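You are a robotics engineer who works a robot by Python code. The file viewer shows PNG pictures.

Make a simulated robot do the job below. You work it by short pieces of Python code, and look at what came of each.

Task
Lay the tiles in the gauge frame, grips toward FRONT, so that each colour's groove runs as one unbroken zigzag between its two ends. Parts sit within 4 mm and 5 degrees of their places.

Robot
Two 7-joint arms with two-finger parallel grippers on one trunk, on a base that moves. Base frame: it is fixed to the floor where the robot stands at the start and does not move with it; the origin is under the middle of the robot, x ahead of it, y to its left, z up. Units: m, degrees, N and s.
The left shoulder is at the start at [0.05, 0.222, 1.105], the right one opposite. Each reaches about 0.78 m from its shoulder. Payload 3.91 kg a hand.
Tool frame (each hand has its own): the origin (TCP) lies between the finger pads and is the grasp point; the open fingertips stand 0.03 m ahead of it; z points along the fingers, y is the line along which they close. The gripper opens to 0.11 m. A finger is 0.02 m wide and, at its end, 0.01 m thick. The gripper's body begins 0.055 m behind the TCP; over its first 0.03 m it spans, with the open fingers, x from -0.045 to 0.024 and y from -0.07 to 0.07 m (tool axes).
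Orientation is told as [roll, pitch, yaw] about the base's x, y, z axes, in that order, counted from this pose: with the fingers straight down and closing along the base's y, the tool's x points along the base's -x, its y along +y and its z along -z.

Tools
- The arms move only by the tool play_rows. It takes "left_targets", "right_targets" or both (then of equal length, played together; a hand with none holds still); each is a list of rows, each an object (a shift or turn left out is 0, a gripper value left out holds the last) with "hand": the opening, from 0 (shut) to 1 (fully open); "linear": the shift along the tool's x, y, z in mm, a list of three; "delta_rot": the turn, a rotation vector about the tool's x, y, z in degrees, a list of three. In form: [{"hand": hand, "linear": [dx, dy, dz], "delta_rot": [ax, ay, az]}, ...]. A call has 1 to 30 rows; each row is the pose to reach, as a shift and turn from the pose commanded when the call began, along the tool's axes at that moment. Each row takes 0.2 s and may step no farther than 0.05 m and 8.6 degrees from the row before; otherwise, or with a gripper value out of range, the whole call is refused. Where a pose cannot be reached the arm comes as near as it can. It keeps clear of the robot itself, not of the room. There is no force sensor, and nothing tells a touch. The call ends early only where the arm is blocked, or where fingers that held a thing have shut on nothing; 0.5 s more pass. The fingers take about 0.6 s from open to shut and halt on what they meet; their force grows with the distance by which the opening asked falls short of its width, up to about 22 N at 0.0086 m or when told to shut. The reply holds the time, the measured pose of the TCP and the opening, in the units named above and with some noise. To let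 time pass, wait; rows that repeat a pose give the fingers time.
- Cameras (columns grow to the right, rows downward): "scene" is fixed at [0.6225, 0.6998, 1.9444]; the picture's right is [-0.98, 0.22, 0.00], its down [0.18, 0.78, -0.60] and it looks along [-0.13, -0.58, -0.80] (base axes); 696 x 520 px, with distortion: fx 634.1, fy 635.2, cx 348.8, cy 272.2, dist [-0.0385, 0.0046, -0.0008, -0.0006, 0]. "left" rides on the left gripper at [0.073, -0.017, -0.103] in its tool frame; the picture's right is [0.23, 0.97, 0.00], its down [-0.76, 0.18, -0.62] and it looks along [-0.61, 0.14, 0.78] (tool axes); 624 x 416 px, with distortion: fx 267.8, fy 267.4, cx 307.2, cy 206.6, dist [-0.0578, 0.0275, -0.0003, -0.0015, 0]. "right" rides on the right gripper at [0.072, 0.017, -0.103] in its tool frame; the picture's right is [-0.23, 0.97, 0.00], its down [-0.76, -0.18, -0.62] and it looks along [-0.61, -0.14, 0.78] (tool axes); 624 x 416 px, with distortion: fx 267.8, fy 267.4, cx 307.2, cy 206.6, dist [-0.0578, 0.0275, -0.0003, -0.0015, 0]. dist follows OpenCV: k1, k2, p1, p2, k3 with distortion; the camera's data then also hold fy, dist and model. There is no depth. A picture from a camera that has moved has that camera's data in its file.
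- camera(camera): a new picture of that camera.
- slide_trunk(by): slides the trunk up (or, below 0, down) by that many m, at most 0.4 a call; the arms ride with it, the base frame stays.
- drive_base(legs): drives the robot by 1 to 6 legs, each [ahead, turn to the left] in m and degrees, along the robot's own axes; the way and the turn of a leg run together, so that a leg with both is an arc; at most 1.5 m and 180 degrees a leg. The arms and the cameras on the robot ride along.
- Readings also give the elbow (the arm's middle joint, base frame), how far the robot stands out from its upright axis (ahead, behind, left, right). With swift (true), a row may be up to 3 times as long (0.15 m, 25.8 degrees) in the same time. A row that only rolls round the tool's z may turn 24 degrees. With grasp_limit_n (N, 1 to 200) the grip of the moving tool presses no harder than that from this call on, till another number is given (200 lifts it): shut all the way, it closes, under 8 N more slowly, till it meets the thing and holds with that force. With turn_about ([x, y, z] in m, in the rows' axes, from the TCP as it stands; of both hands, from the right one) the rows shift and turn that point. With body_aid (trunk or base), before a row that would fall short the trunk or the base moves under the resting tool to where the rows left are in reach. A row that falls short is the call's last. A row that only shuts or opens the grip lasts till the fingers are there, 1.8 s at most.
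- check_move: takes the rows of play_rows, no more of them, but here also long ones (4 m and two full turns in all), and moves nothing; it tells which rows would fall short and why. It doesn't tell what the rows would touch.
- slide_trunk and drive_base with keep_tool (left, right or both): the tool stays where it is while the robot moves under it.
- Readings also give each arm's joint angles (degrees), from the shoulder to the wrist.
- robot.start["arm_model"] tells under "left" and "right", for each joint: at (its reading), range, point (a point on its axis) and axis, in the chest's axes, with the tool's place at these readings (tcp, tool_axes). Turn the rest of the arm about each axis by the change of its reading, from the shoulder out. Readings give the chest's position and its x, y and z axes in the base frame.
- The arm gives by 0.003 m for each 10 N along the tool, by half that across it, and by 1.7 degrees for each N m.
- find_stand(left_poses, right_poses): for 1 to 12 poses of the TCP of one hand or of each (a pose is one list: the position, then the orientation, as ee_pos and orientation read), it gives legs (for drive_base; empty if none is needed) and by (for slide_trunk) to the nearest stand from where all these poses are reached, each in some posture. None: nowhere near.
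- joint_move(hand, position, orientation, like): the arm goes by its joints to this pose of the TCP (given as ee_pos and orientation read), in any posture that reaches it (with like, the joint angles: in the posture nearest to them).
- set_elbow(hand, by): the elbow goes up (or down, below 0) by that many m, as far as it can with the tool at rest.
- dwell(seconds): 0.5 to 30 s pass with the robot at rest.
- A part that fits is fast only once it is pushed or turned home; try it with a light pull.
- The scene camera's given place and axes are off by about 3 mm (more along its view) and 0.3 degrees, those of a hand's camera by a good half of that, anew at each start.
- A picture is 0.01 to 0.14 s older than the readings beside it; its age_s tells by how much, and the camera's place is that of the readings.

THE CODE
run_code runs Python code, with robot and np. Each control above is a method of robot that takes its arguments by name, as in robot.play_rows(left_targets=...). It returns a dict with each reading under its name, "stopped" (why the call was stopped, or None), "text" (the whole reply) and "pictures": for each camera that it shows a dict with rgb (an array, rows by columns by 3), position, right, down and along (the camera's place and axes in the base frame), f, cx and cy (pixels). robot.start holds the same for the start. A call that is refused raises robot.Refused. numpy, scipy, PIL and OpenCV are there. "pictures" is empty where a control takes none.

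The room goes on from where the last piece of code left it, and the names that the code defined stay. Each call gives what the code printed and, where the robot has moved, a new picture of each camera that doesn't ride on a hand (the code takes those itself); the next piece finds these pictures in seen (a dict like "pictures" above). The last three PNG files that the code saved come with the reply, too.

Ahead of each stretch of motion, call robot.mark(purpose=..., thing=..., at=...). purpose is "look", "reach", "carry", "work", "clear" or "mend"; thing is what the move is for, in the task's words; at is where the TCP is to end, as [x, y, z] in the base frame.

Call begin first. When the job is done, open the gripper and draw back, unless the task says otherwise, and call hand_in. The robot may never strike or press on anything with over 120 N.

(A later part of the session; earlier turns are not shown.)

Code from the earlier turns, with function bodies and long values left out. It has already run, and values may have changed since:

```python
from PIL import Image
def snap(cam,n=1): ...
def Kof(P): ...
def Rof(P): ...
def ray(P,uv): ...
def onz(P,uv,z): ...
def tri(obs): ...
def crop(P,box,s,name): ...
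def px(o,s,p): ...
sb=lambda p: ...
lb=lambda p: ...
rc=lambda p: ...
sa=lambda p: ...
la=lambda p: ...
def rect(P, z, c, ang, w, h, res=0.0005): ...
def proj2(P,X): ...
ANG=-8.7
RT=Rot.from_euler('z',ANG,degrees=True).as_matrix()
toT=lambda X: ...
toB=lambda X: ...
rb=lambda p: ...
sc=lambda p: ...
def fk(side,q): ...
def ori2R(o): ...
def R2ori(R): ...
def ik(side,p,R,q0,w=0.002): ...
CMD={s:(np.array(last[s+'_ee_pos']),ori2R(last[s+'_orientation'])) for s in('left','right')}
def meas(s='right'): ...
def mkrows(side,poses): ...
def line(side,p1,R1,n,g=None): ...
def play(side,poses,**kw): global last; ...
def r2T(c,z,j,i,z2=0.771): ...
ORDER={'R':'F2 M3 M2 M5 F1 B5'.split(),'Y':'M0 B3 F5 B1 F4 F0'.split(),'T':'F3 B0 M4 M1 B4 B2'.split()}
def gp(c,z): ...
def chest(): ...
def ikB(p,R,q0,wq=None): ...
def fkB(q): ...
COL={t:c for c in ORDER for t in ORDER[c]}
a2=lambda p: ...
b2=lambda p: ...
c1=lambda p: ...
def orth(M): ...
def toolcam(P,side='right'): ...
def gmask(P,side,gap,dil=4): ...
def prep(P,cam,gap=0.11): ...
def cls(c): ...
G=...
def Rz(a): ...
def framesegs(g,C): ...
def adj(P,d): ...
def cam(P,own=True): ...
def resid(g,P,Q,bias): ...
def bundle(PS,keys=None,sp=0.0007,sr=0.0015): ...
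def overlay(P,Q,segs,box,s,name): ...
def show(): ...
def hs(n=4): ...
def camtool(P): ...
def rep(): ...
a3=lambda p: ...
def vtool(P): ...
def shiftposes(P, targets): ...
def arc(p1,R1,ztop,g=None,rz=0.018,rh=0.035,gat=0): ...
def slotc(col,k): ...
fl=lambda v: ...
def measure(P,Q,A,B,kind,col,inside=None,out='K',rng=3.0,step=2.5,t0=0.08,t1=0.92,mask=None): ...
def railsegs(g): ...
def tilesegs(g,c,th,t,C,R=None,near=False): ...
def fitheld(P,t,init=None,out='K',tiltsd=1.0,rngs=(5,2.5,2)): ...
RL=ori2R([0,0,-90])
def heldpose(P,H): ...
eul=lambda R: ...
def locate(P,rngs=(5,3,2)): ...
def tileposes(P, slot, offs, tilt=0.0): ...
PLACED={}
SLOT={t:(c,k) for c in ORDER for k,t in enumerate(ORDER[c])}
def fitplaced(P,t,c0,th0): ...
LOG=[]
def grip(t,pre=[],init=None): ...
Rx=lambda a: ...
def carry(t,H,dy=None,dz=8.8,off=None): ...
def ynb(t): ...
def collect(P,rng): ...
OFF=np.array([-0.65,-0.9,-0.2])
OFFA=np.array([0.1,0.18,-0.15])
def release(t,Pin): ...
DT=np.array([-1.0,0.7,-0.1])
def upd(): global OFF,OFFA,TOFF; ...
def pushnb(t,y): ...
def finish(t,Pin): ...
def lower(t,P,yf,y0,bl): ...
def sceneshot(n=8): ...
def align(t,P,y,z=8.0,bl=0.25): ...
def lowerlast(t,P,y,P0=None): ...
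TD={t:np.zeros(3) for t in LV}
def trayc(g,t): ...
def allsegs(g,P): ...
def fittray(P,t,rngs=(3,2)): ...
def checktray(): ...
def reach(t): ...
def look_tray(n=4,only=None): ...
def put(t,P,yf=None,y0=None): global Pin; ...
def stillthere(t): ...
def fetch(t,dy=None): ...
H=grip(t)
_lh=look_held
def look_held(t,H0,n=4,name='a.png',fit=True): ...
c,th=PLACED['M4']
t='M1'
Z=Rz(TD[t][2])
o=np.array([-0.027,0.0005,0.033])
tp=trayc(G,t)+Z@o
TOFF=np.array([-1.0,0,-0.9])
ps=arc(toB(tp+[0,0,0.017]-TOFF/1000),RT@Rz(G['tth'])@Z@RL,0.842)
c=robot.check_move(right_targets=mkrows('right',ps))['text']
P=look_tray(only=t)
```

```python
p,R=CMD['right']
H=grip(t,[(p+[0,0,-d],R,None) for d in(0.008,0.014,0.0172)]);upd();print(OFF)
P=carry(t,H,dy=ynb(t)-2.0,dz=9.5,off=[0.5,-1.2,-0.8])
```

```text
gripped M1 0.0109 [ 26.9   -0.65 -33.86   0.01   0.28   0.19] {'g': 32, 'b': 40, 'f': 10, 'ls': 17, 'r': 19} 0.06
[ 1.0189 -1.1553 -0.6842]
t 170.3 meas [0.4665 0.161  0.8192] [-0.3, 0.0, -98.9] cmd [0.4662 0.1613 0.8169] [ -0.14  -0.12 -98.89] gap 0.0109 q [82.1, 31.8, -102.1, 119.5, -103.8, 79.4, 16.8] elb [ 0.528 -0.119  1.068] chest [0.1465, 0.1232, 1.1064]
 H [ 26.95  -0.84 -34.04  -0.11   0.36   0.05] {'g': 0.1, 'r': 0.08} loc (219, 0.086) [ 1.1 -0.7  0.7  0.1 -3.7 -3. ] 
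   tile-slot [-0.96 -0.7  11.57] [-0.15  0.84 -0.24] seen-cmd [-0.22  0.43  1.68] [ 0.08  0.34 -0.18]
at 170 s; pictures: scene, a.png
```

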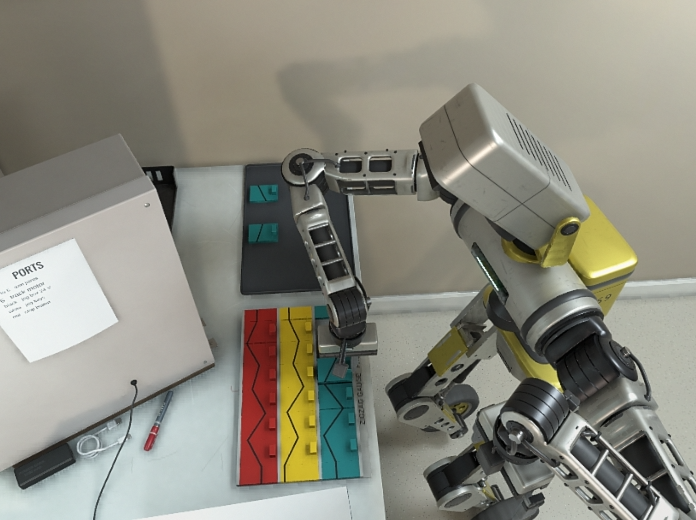

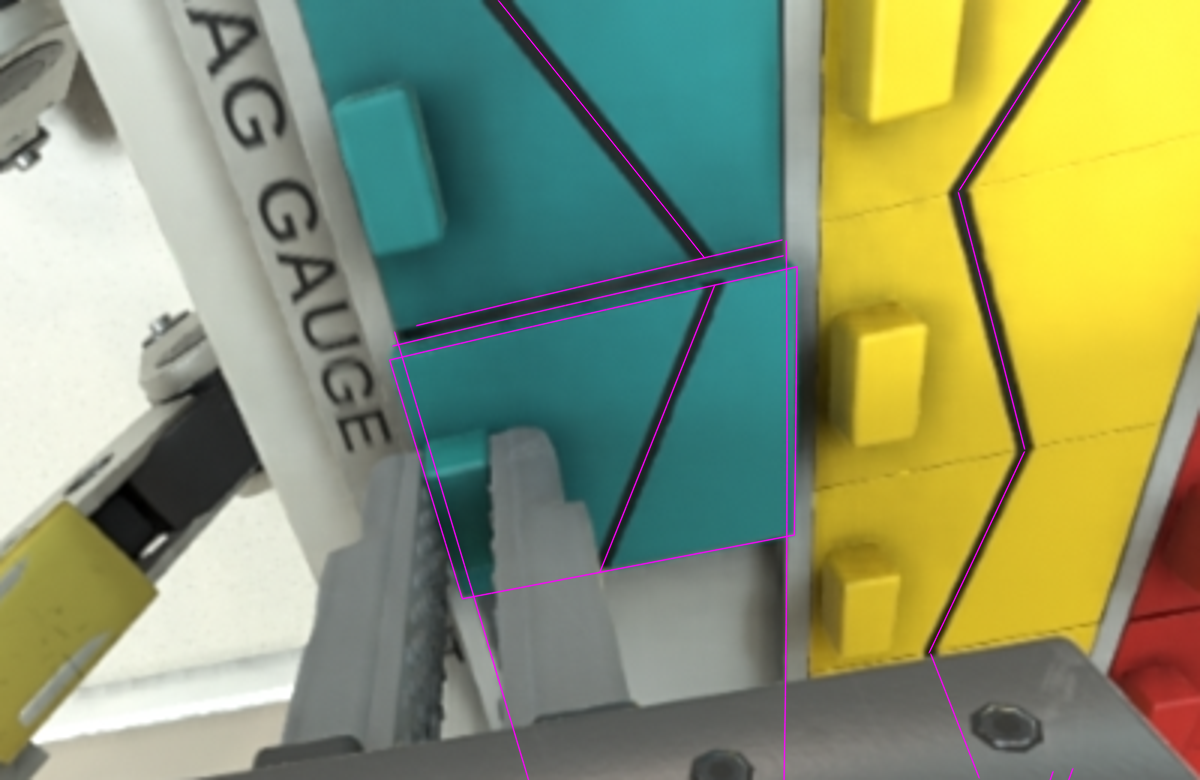

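```python
def upd():
    global OFF,TOFF,OFFA
    E=np.array([e-(DT if p[1]<0 else 0) for p,e,a in LOG if np.abs(a).max()<0.7]);A=np.array([a for p,e,a in LOG if np.abs(a).max()<0.7 and p[1]>0])
    w=0.87**np.arange(len(E))[::-1];OFF=w@E/w.sum();TOFF=OFF+DT-[0.2,0,0.4]
    w=0.85**np.arange(len(A))[::-1];OFFA=w@A/w.sum()
OFF=np.array([0.1,-0.8,-0.3])
Prel=put(t,P,yf=1.75,y0=ynb(t)-1.5)
t='B4';stillthere(t);P=fetch(t,dy=ynb(t)-2.2)
```

```text
H [ 26.96  -0.86 -34.04  -0.1    0.41   0.03] {'g': 0.07, 'r': 0.07} loc (224, 0.096) [ 1.5  0.9 -0.9 -0.2 -4.5 -1.6] 
   tile-slot [-0.03 -1.53  9.16] [ 0.02  0.87 -0.28] seen-cmd [-0.14  0.25  1.35] [ 0.24  0.31 -0.38]
 H [ 26.96  -0.86 -34.04  -0.1    0.41   0.03] {'g': 0.1, 'r': 0.08} loc (170, 0.084) [ 2.1 -1.5  0.1 -4.7 -2.8 -0.4] 
   tile-slot [0.05 0.24 0.05] [-0.25  0.64  0.04] seen-cmd [-0.21 -1.39  0.07] [-0.03  0.08 -0.22]
 rel (171, 0.089) [-1.75  0.5  -0.08]
 placed M1 ('T', 3) [-0.14  0.47  0.  ] 0.21 46 0.05
  next B4 [-0.     -0.     -0.2378] {'g': 13, 'b': 12, 'r': 21}
t 176.8 meas [ 0.6156 -0.3625  0.8042] [0.0, 0.0, -98.7] cmd [ 0.6174 -0.3616  0.8044] [  0.     0.   -98.77] gap 0.0259 q [76.6, 88.8, -99.8, 71.4, -82.6, 68.1, -92.1] elb [ 0.347 -0.33   1.099] chest [0.1484, 0.1231, 1.1095]
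 loc (151, 0.095) [-0.6  0.1  0.3  0.1  0.1 -0. ] seen [ 0.6139 -0.362   0.804 ] seen-cmd [-3.51 -0.41 -0.49] [ 0.09 -0.02  0.16]
 off grasp [-2.48 -0.22  0.12]
 gripped B4 0.0109 [ 26.89  -0.34 -33.24  -0.08   0.03  -0.07] {'g': 40, 'b': 40, 'f': 10, 'ls': 37, 'r': 18} 0.07
t 181.0 meas [0.466  0.1084 0.8167] [-0.1, 0.0, -98.7] cmd [0.4668 0.1067 0.8155] [  0.    -0.11 -98.56] gap 0.0109 q [75.5, 43.6, -97.3, 126.9, -108.8, 82.8, 11.8] elb [ 0.506 -0.175  1.05 ] chest [0.1484, 0.1231, 1.1093]
 H [ 26.98  -0.37 -33.3   -0.21   0.4   -0.21] {'g': 0.07, 'r': 0.14} loc (192, 0.077) [ 1.3 -0.7  0.3 -6.6 -7.5 -0.2] 
   tile-slot [-1.33  1.43 10.4 ] [-0.47  0.83 -0.38] seen-cmd [-1.36  2.54  1.22] [-0.15  0.42 -0.4 ]
at 181 s; pictures: scene, b.png, c.png, a.png
```

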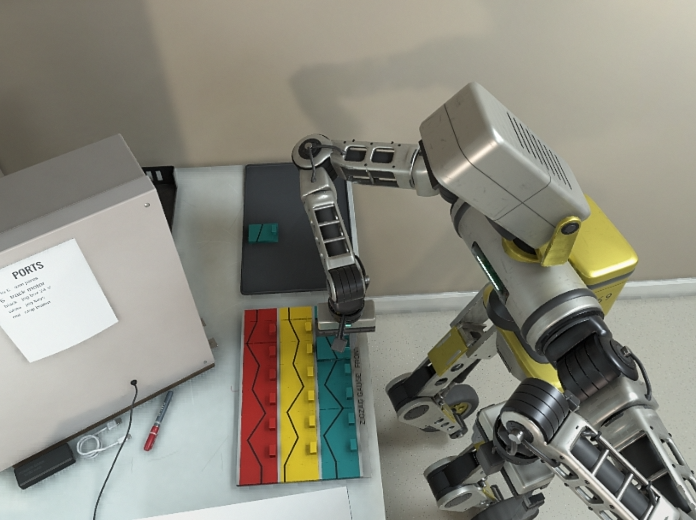

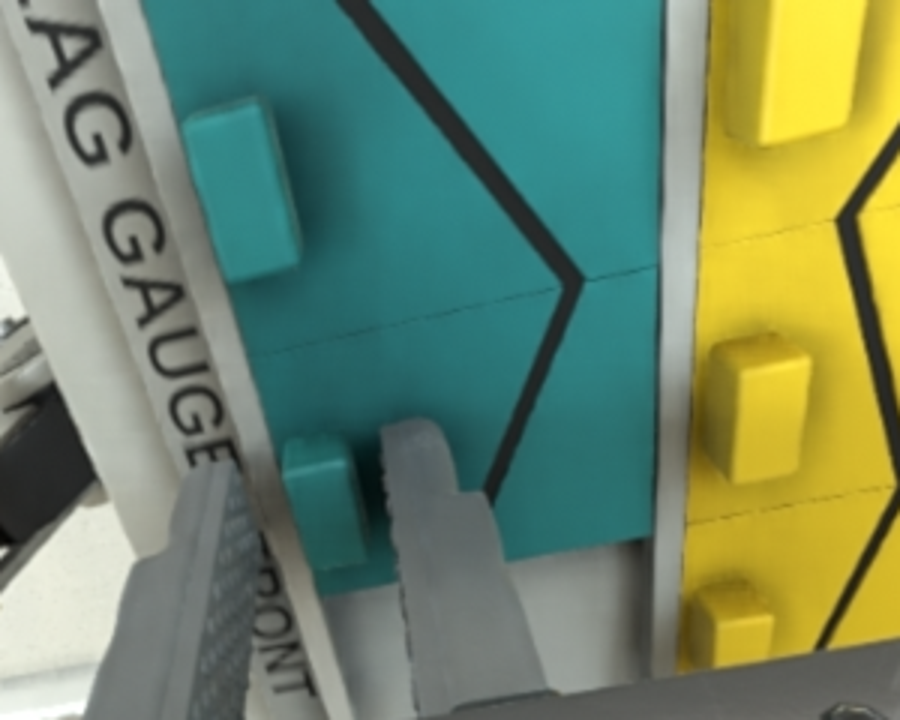

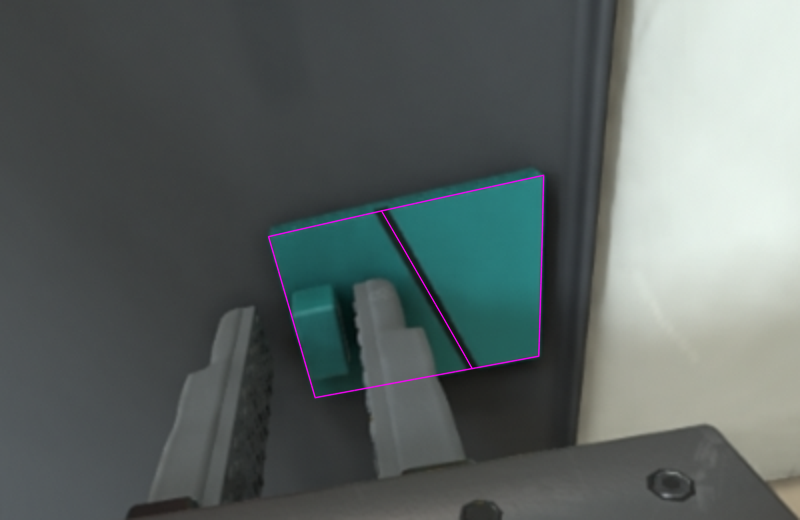

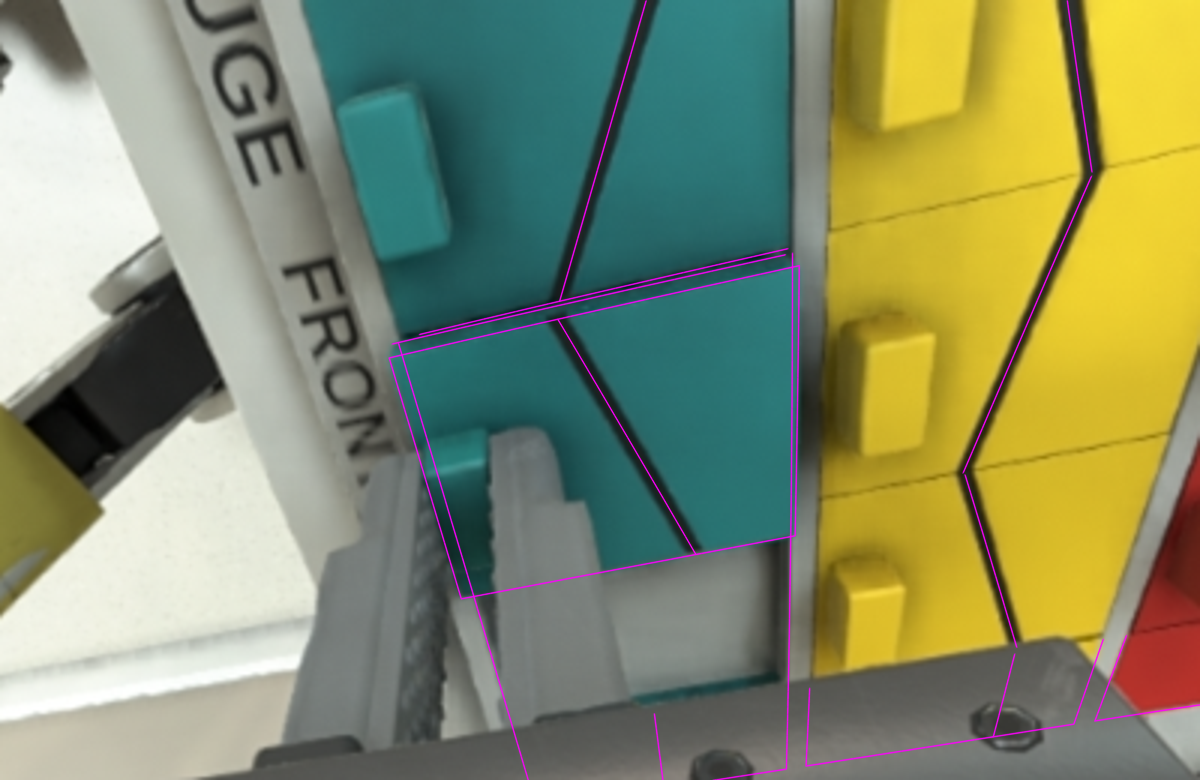

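```python
OFF=np.array([-0.8,-0.3,0.0])
P['ea'][2]*=0.7;b=(P['sc']-OFF)*[0.1,0.25,0.5]
play('right',tileposes(P,SLOT[t],[np.array([0,-1.2,8.1])+b]));P=look_held(t,P['H'])
assert abs(P['e'][0])<0.8 and P['e'][1]<0.8
Pin=lower(t,P,2.4,-1.0,(0.1,0.5,0.7))
Q=dict(Pin);Q['placed']={k:v for k,v in PLACED.items() if COL[k]!='T'};print(locate(Q));print((heldpose(Q,Pin['H'])[0]-slotc(*SLOT[t]))*1000)
```

```text
H [ 27.    -0.39 -33.31  -0.16   0.42  -0.19] {'g': 0.07, 'r': 0.06} loc (226, 0.094) [ 1.7  0.4 -0.4 -2.3 -4.9 -3. ] 
   tile-slot [-0.07 -1.46  7.89] [-0.2   0.82  0.29] seen-cmd [-1.41  1.28  0.4 ] [ 0.08  0.4  -0.  ]
 H [ 27.    -0.39 -33.31  -0.16   0.42  -0.19] {'g': 0.08, 'r': 0.09} loc (174, 0.102) [ 0.5 -0.9  0.6 -0.1 -1.   7.7] 
   tile-slot [ 0.47  2.65 -1.23] [-0.3   0.1  -0.54] seen-cmd [-1.3   1.11 -1.35] [-0.03 -0.33 -0.66]
(145, 0.081, array([ 0.5037, -0.3563, -0.6424, -1.2699, -3.9906,  3.448 ]))
[-0.0551  2.9982 -0.0114]
at 183 s; pictures: scene, a.png, b.png
```

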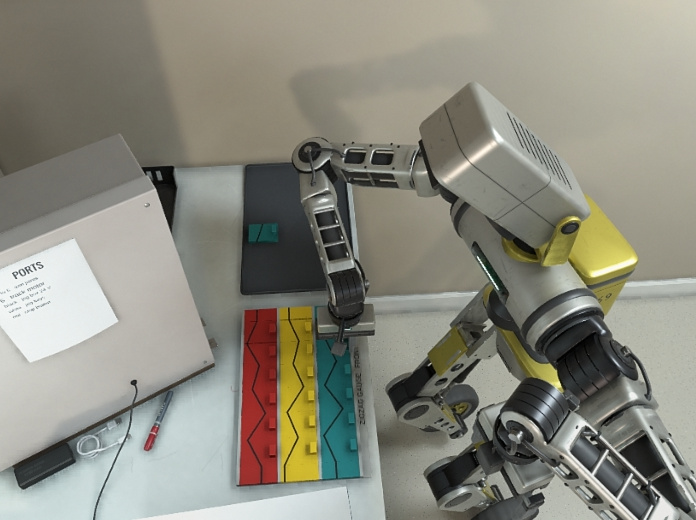

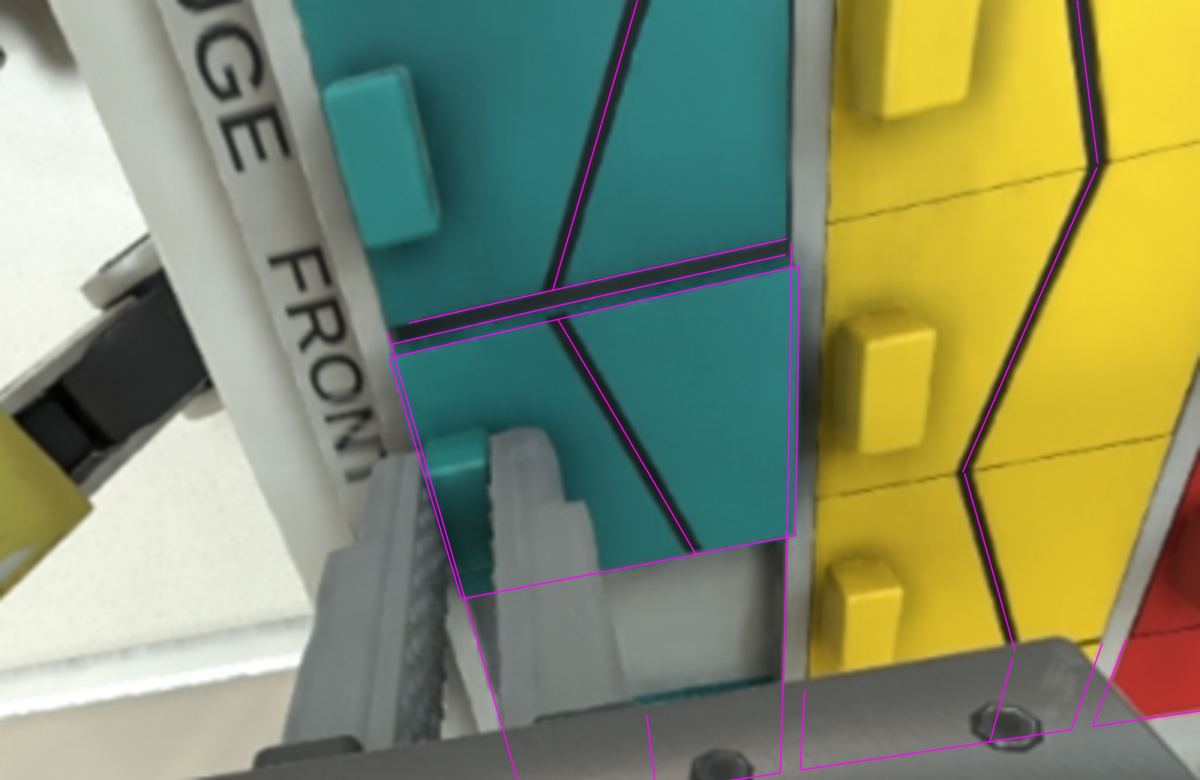

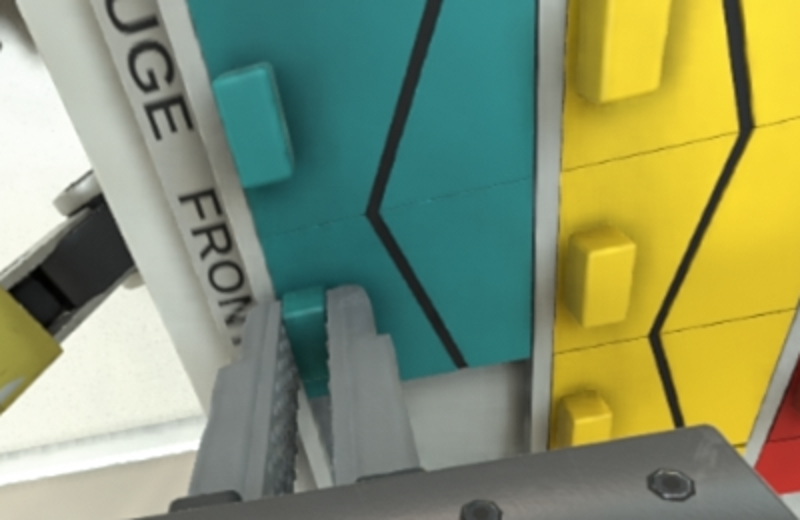

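```python
pushnb(t,2.7);Pin=look_held(t,Pin['H'],name='b.png',fit=False)
Prel=release(t,Pin)
t='B2';stillthere(t)
TOFF=np.array([-2.0,0,-0.9]);P=reach(t);assert abs(P['e'][0])<3.8 and abs(P['e'][1])<3.2 and -2.4<P['e'][2]<3.5
S3=sceneshot();Image.fromarray(rect(cam(S3),G['fz'],toB([G['fx'],G['fy'],0]),ANG+G['fth'],0.42,0.26,0.0003)).save('c.png')
H=grip(t,init=P['H0']);upd();P=carry(t,H,dy=1.2,dz=9.8,off=[-1.3,0.3,0])
```

```text
H [ 27.    -0.39 -33.31  -0.16   0.42  -0.19] {'g': 0.08, 'r': 0.09} loc (178, 0.081) [ 0.7 -0.3 -1.2 -3.1 -6.   1.5] 
   tile-slot [-0.24  3.17  0.53] [-0.37  0.57 -0.44] seen-cmd [-1.73  1.63  0.63] [-0.1   0.15 -0.56]
 rel (175, 0.071) [-0.34 -0.13 -1.38]
 placed B4 ('T', 4) [-0.09  2.75  0.  ] -0.24 49 0.06
  next B2 [-0.0001 -0.0003 -0.7422] {'g': 15, 'b': 14, 'r': 18}
t 186.4 meas [ 0.6169 -0.2294  0.8042] [0.2, -0.1, -98.9] cmd [ 0.6185 -0.2291  0.8047] [  0.     0.   -98.77] gap 0.0259 q [71.0, 85.5, -91.2, 93.2, -92.8, 70.0, -65.1] elb [ 0.364 -0.327  1.093] chest [0.1484, 0.123, 1.1093]
 loc (149, 0.095) [-1.7 -0.3  0.2  0.5  0.2 -0.8] seen [ 0.6157 -0.2299  0.8046] seen-cmd [-2.81 -0.85 -0.13] [ 0.   -0.11  0.14]
 off grasp [-0.81 -0.85  0.77]
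 gripped B2 0.0109 [ 26.85   0.35 -33.73  -0.07   0.07  -0.13] {'g': 40, 'b': 40, 'f': 11, 'ls': 38, 'r': 19} 0.06
t 190.0 meas [0.4672 0.0531 0.8163] [0.2, -0.1, -98.9] cmd [0.4679 0.0535 0.8163] [  0.06  -0.03 -98.37] gap 0.0109 q [69.3, 56.4, -91.9, 132.6, -111.5, 83.9, 4.2] elb [ 0.471 -0.231  1.044] chest [0.1484, 0.123, 1.1094]
 H [ 26.95   0.28 -33.74  -0.68   0.48  -0.31] {'g': 0.06, 'r': 9} loc (294, 0.105) [ 1.4 -1.  -0.5 -1.5 -0.8 -0.1] 
   tile-slot [-0.11  0.82  9.65] [-0.78  0.5  -0.34] seen-cmd [-1.5   0.13 -0.13] [-0.06  0.09 -0.45]
at 190 s; pictures: scene, b.png, c.png, a.png
```

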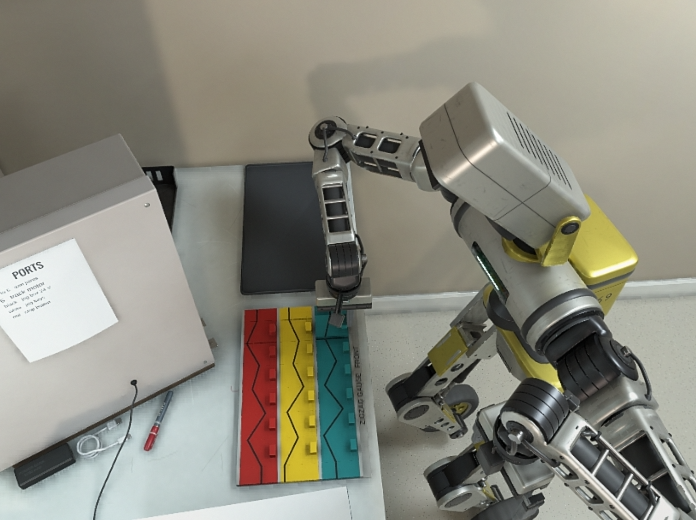

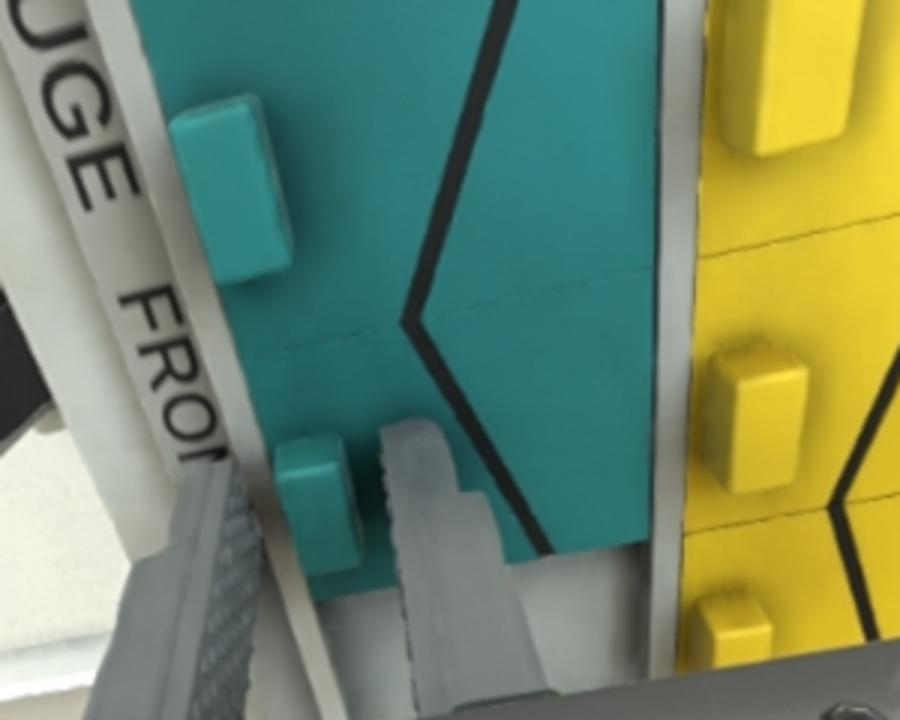

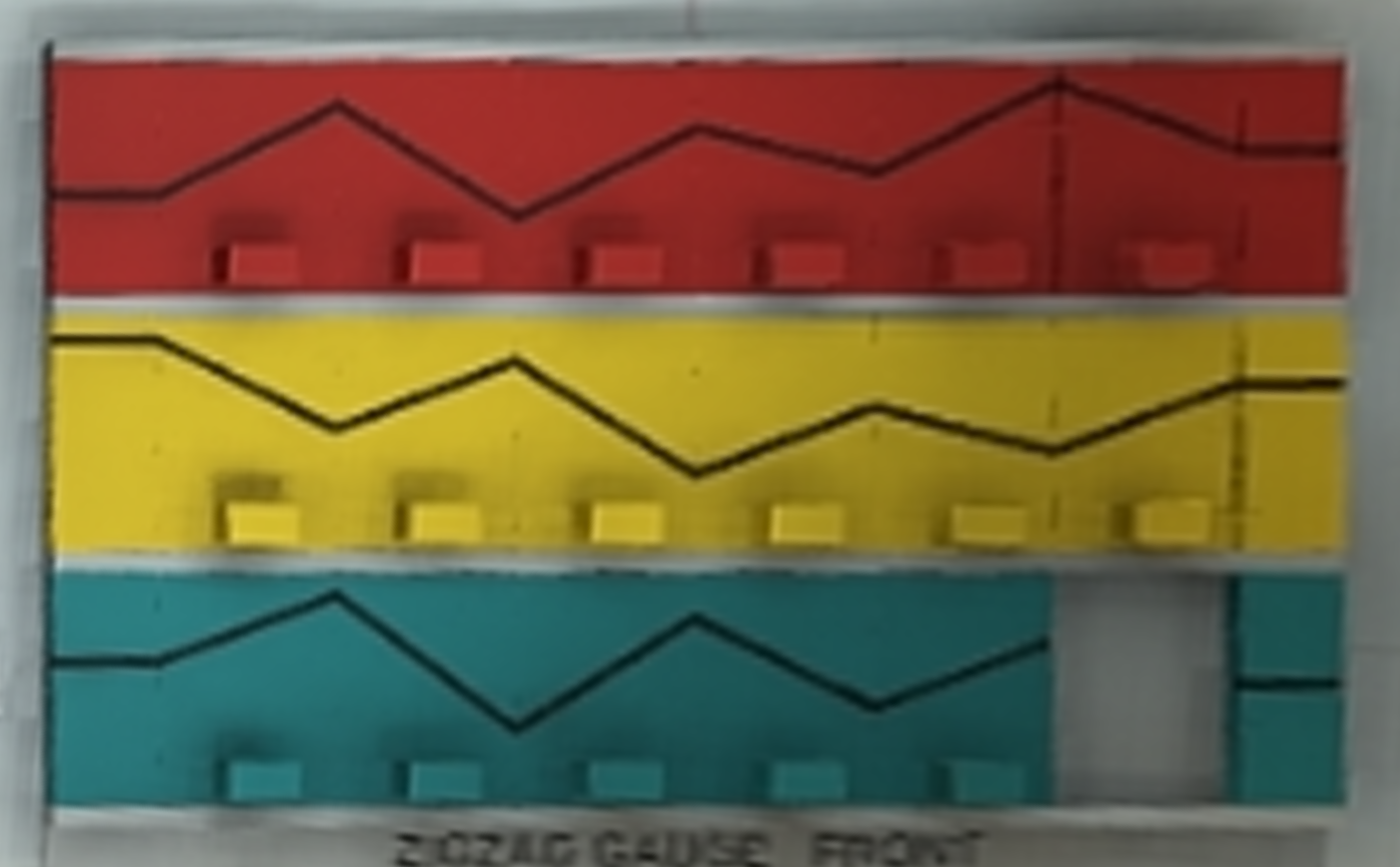

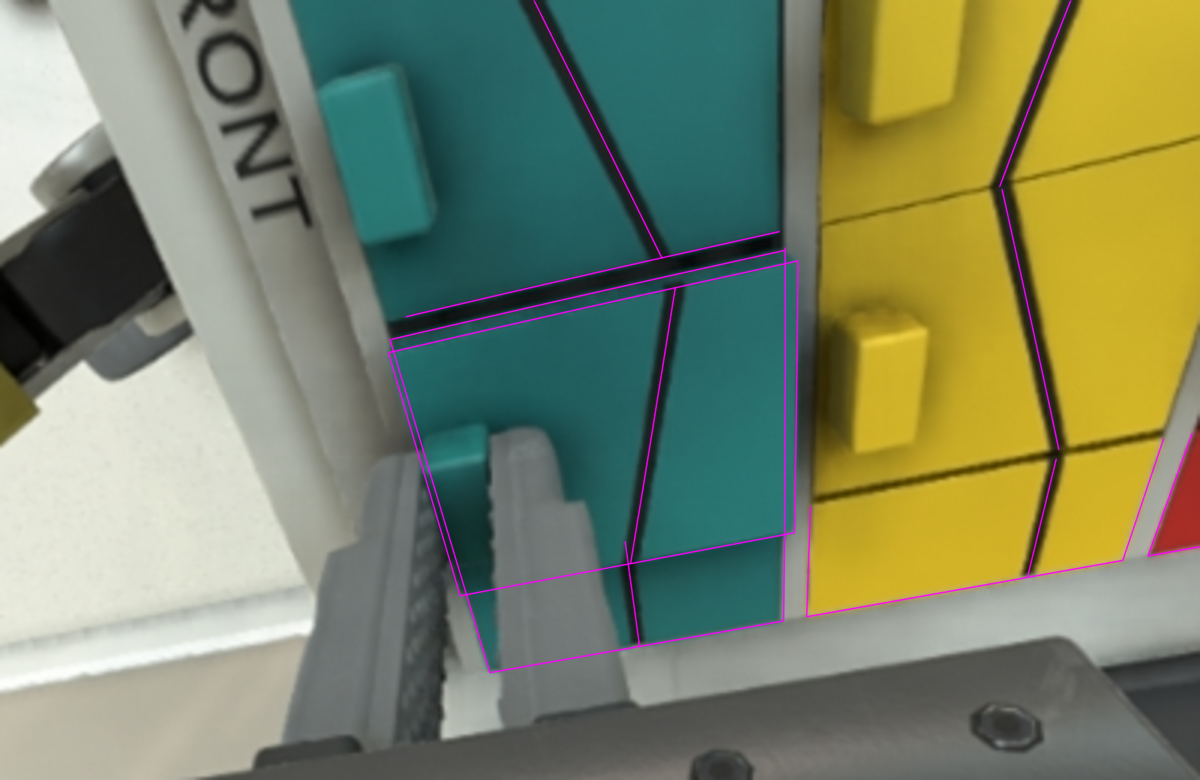

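```python
OFF=np.array([-1.3,0.1,0.0])
Pin=lowerlast(t,P,1.4);Prel=release(t,Pin)
```

```text
H [ 26.95   0.28 -33.74  -0.68   0.48  -0.31] {'g': 0.06, 'r': 9} loc (241, 0.077) [ 0.1 -0.3  0.4  0.  -3.1  0.7] 
   tile-slot [-0.16  0.46  0.45] [-0.63  0.46  0.22] seen-cmd [-1.67 -1.07  0.49] [ 0.08  0.05 -0.09]
 rel (235, 0.08) [-0.79 -0.14 -0.24]
 placed B2 ('T', 5) [-0.02  0.43  0.  ] 0.32 26 0.04
at 192 s; pictures: scene, b.png
```

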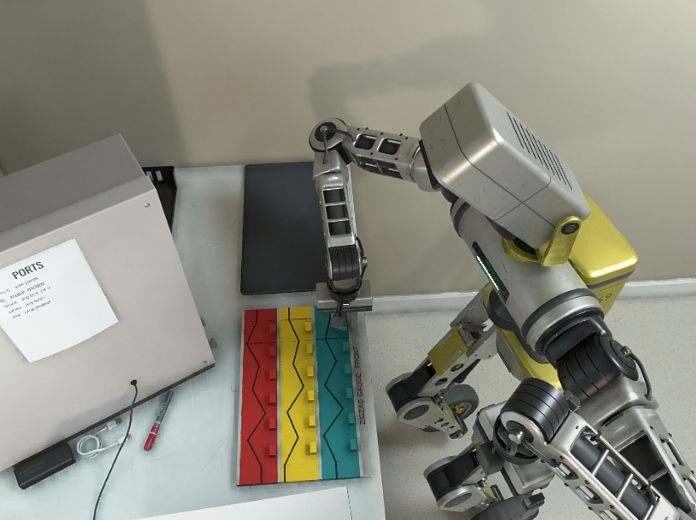

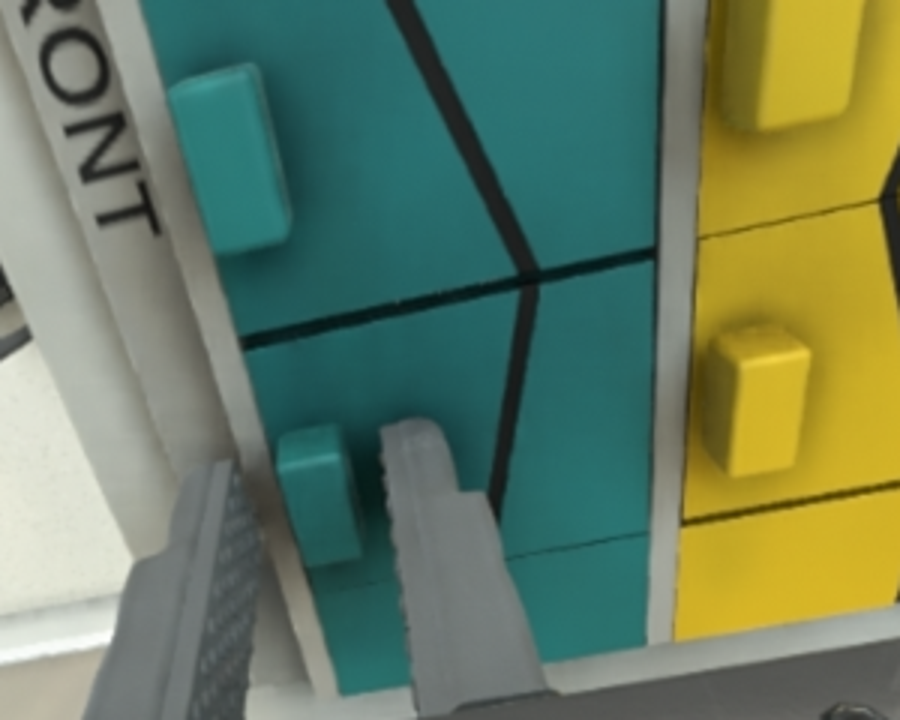

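```python
p,R=CMD['right']
offs=[(0,0,.008),(0,0,.026),(.002,-.008,.052),(.006,-.032,.082),(.012,-.07,.105),(.018,-.112,.12),(.023,-.15,.128),(.026,-.175,.13),(.027,-.185,.13)]
ps=[(p+toB(o),R,1.0 if i>=2 else None) for i,o in enumerate(offs)]
c=robot.check_move(right_targets=mkrows('right',ps))['text'];assert 'every row' in c,c
robot.mark(purpose='clear',thing='gauge frame',at=fl(ps[-1][0]))
play('right',ps);show()
S4=sceneshot(12);Image.fromarray(rect(cam(S4),G['fz'],toB([G['fx'],G['fy'],0]),ANG+G['fth'],0.42,0.28,0.0003)).save('a.png')
Q=cam(S4)
for col in 'RYT':
    out=[]
    for k,tt in enumerate(ORDER[col]):
        A,B,kind,ins=tilesegs(G,slotc(col,k),G['fth'],tt,toT(Q['position']))['g']
        m=measure(S4,Q,A,B,kind,col,None,'G',2.5,step=1,t0=.15,t1=.85)
        X=toT(onz(Q,m[:,1:3],G['fz']));u=(B-A)/np.linalg.norm(B-A);d=np.cross(u,X-A)[:,2]
        out.append((round(float(np.median(d))*1000,1),fl(((PLACED[tt][0]-slotc(col,k))[:2]*1000).round(1)),round(float(PLACED[tt][1]-G['fth']),1)))
    print(col,out)
L2=snap('left',6);crop(L2,(0,0,260,220),5,'b.png')
```

```text
t 194.1 meas [ 0.4947 -0.1295  0.9337] [0.2, 0.1, -98.2] cmd [ 0.495  -0.131   0.9365] [  0.06  -0.03 -98.16] gap 0.1097 q [79.4, 98.7, -76.4, 134.1, -86.8, 90.9, -38.2] elb [ 0.3   -0.347  1.114] chest [0.1484, 0.1231, 1.1094]
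R [(0.1, [0.1, 0.1], 0.2), (-0.0, [0.6, 0.5], -0.1), (0.4, [-0.1, 1.1], -0.0), (-0.1, [0.6, 1.7], -0.2), (0.9, [0.1, 1.7], 0.3), (0.1, [-0.3, 0.8], 0.4)]
Y [(-0.2, [-0.2, 0.0], 0.1), (0.4, [0.2, 0.6], -0.2), (-0.8, [-0.2, 1.5], 0.0), (0.3, [-0.4, 1.8], -0.1), (-0.8, [-0.3, 1.8], 0.0), (0.6, [0.1, 1.9], -0.1)]
T [(0.1, [0.1, 0.3], 0.1), (-0.6, [0.2, 0.9], -0.1), (0.4, [-0.0, 1.5], 0.0), (-1.1, [-0.1, 2.1], 0.1), (0.4, [-0.1, 2.8], -0.2), (-0.1, [-0.0, 0.4], 0.3)]
at 194 s; pictures: scene, a.png, b.png
```

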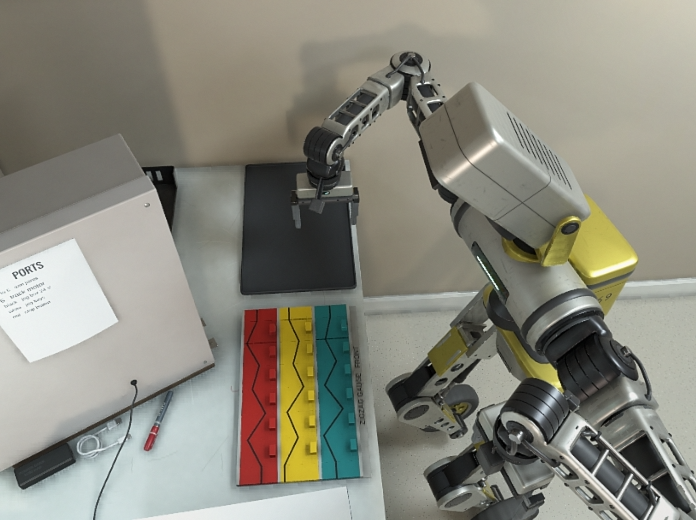

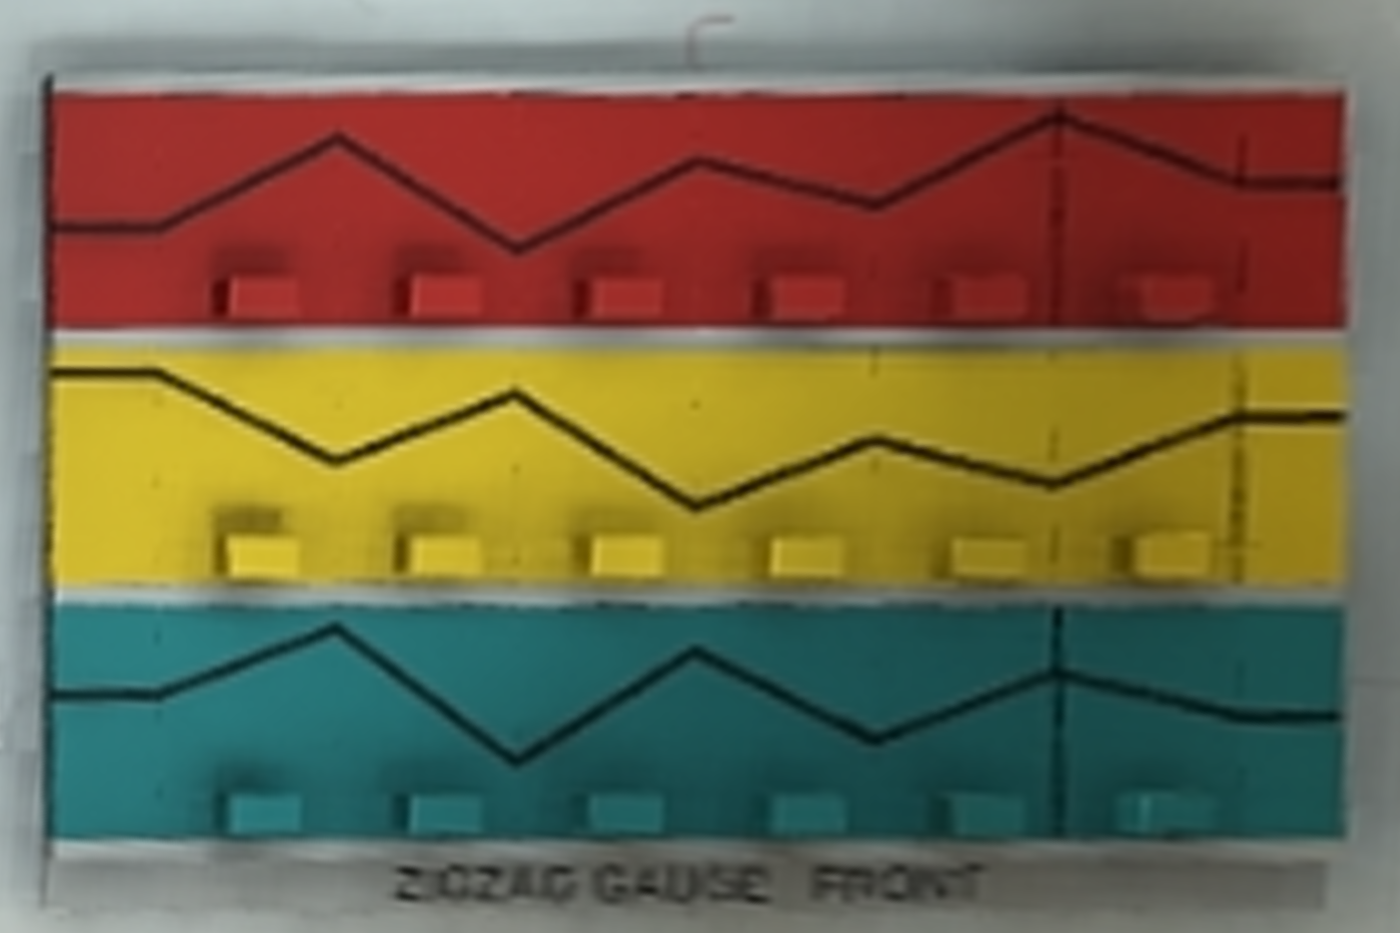

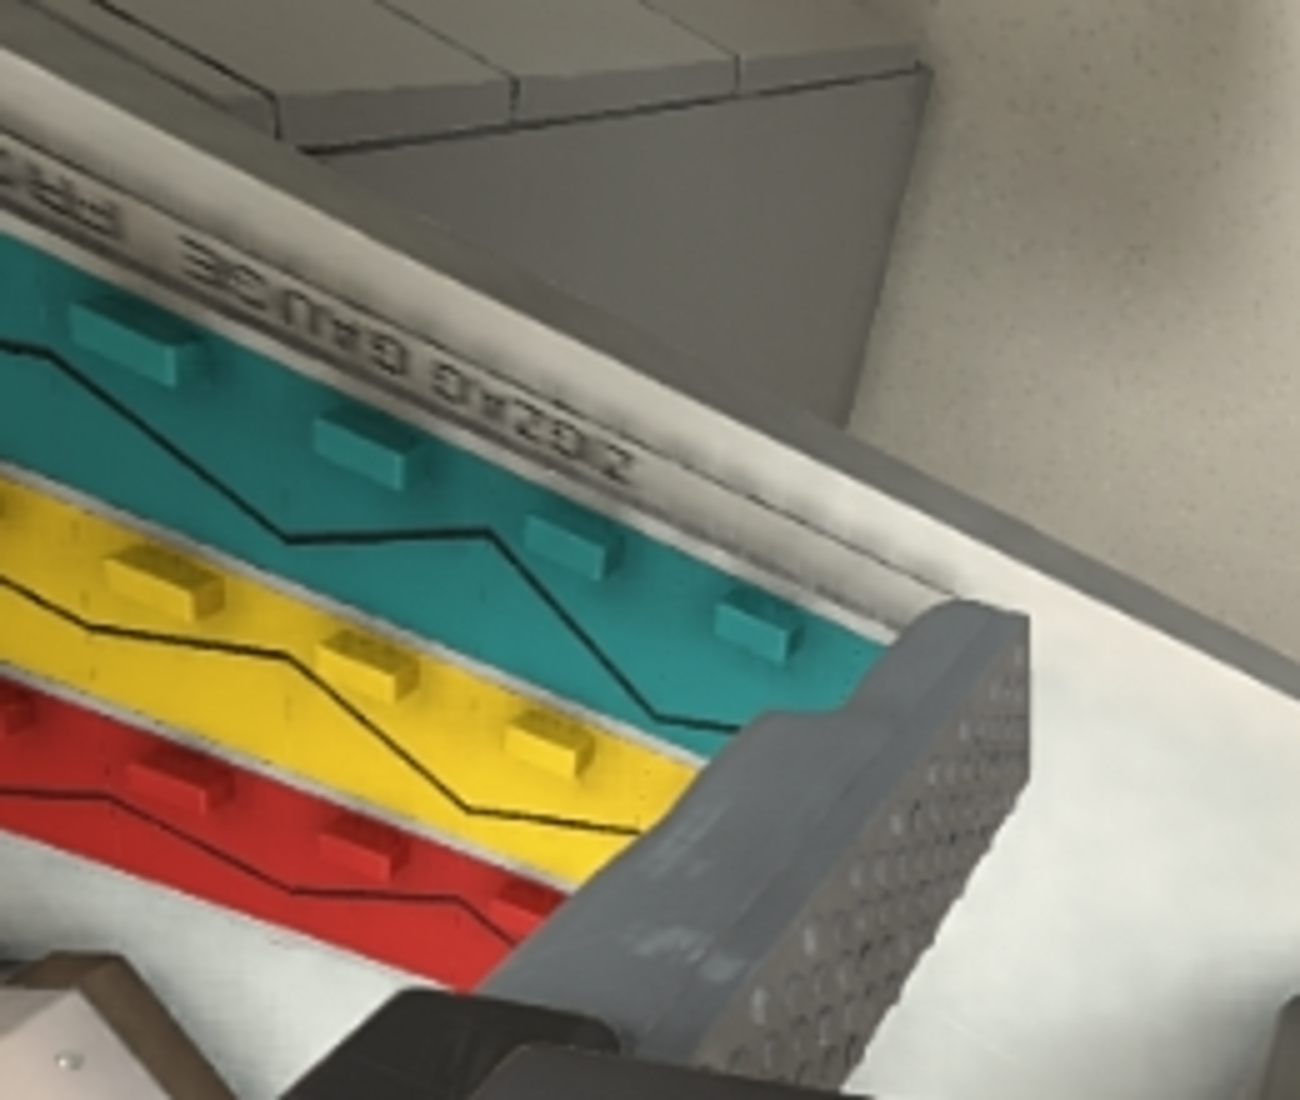

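Request:
hand_in()

```text
Handed in.
```

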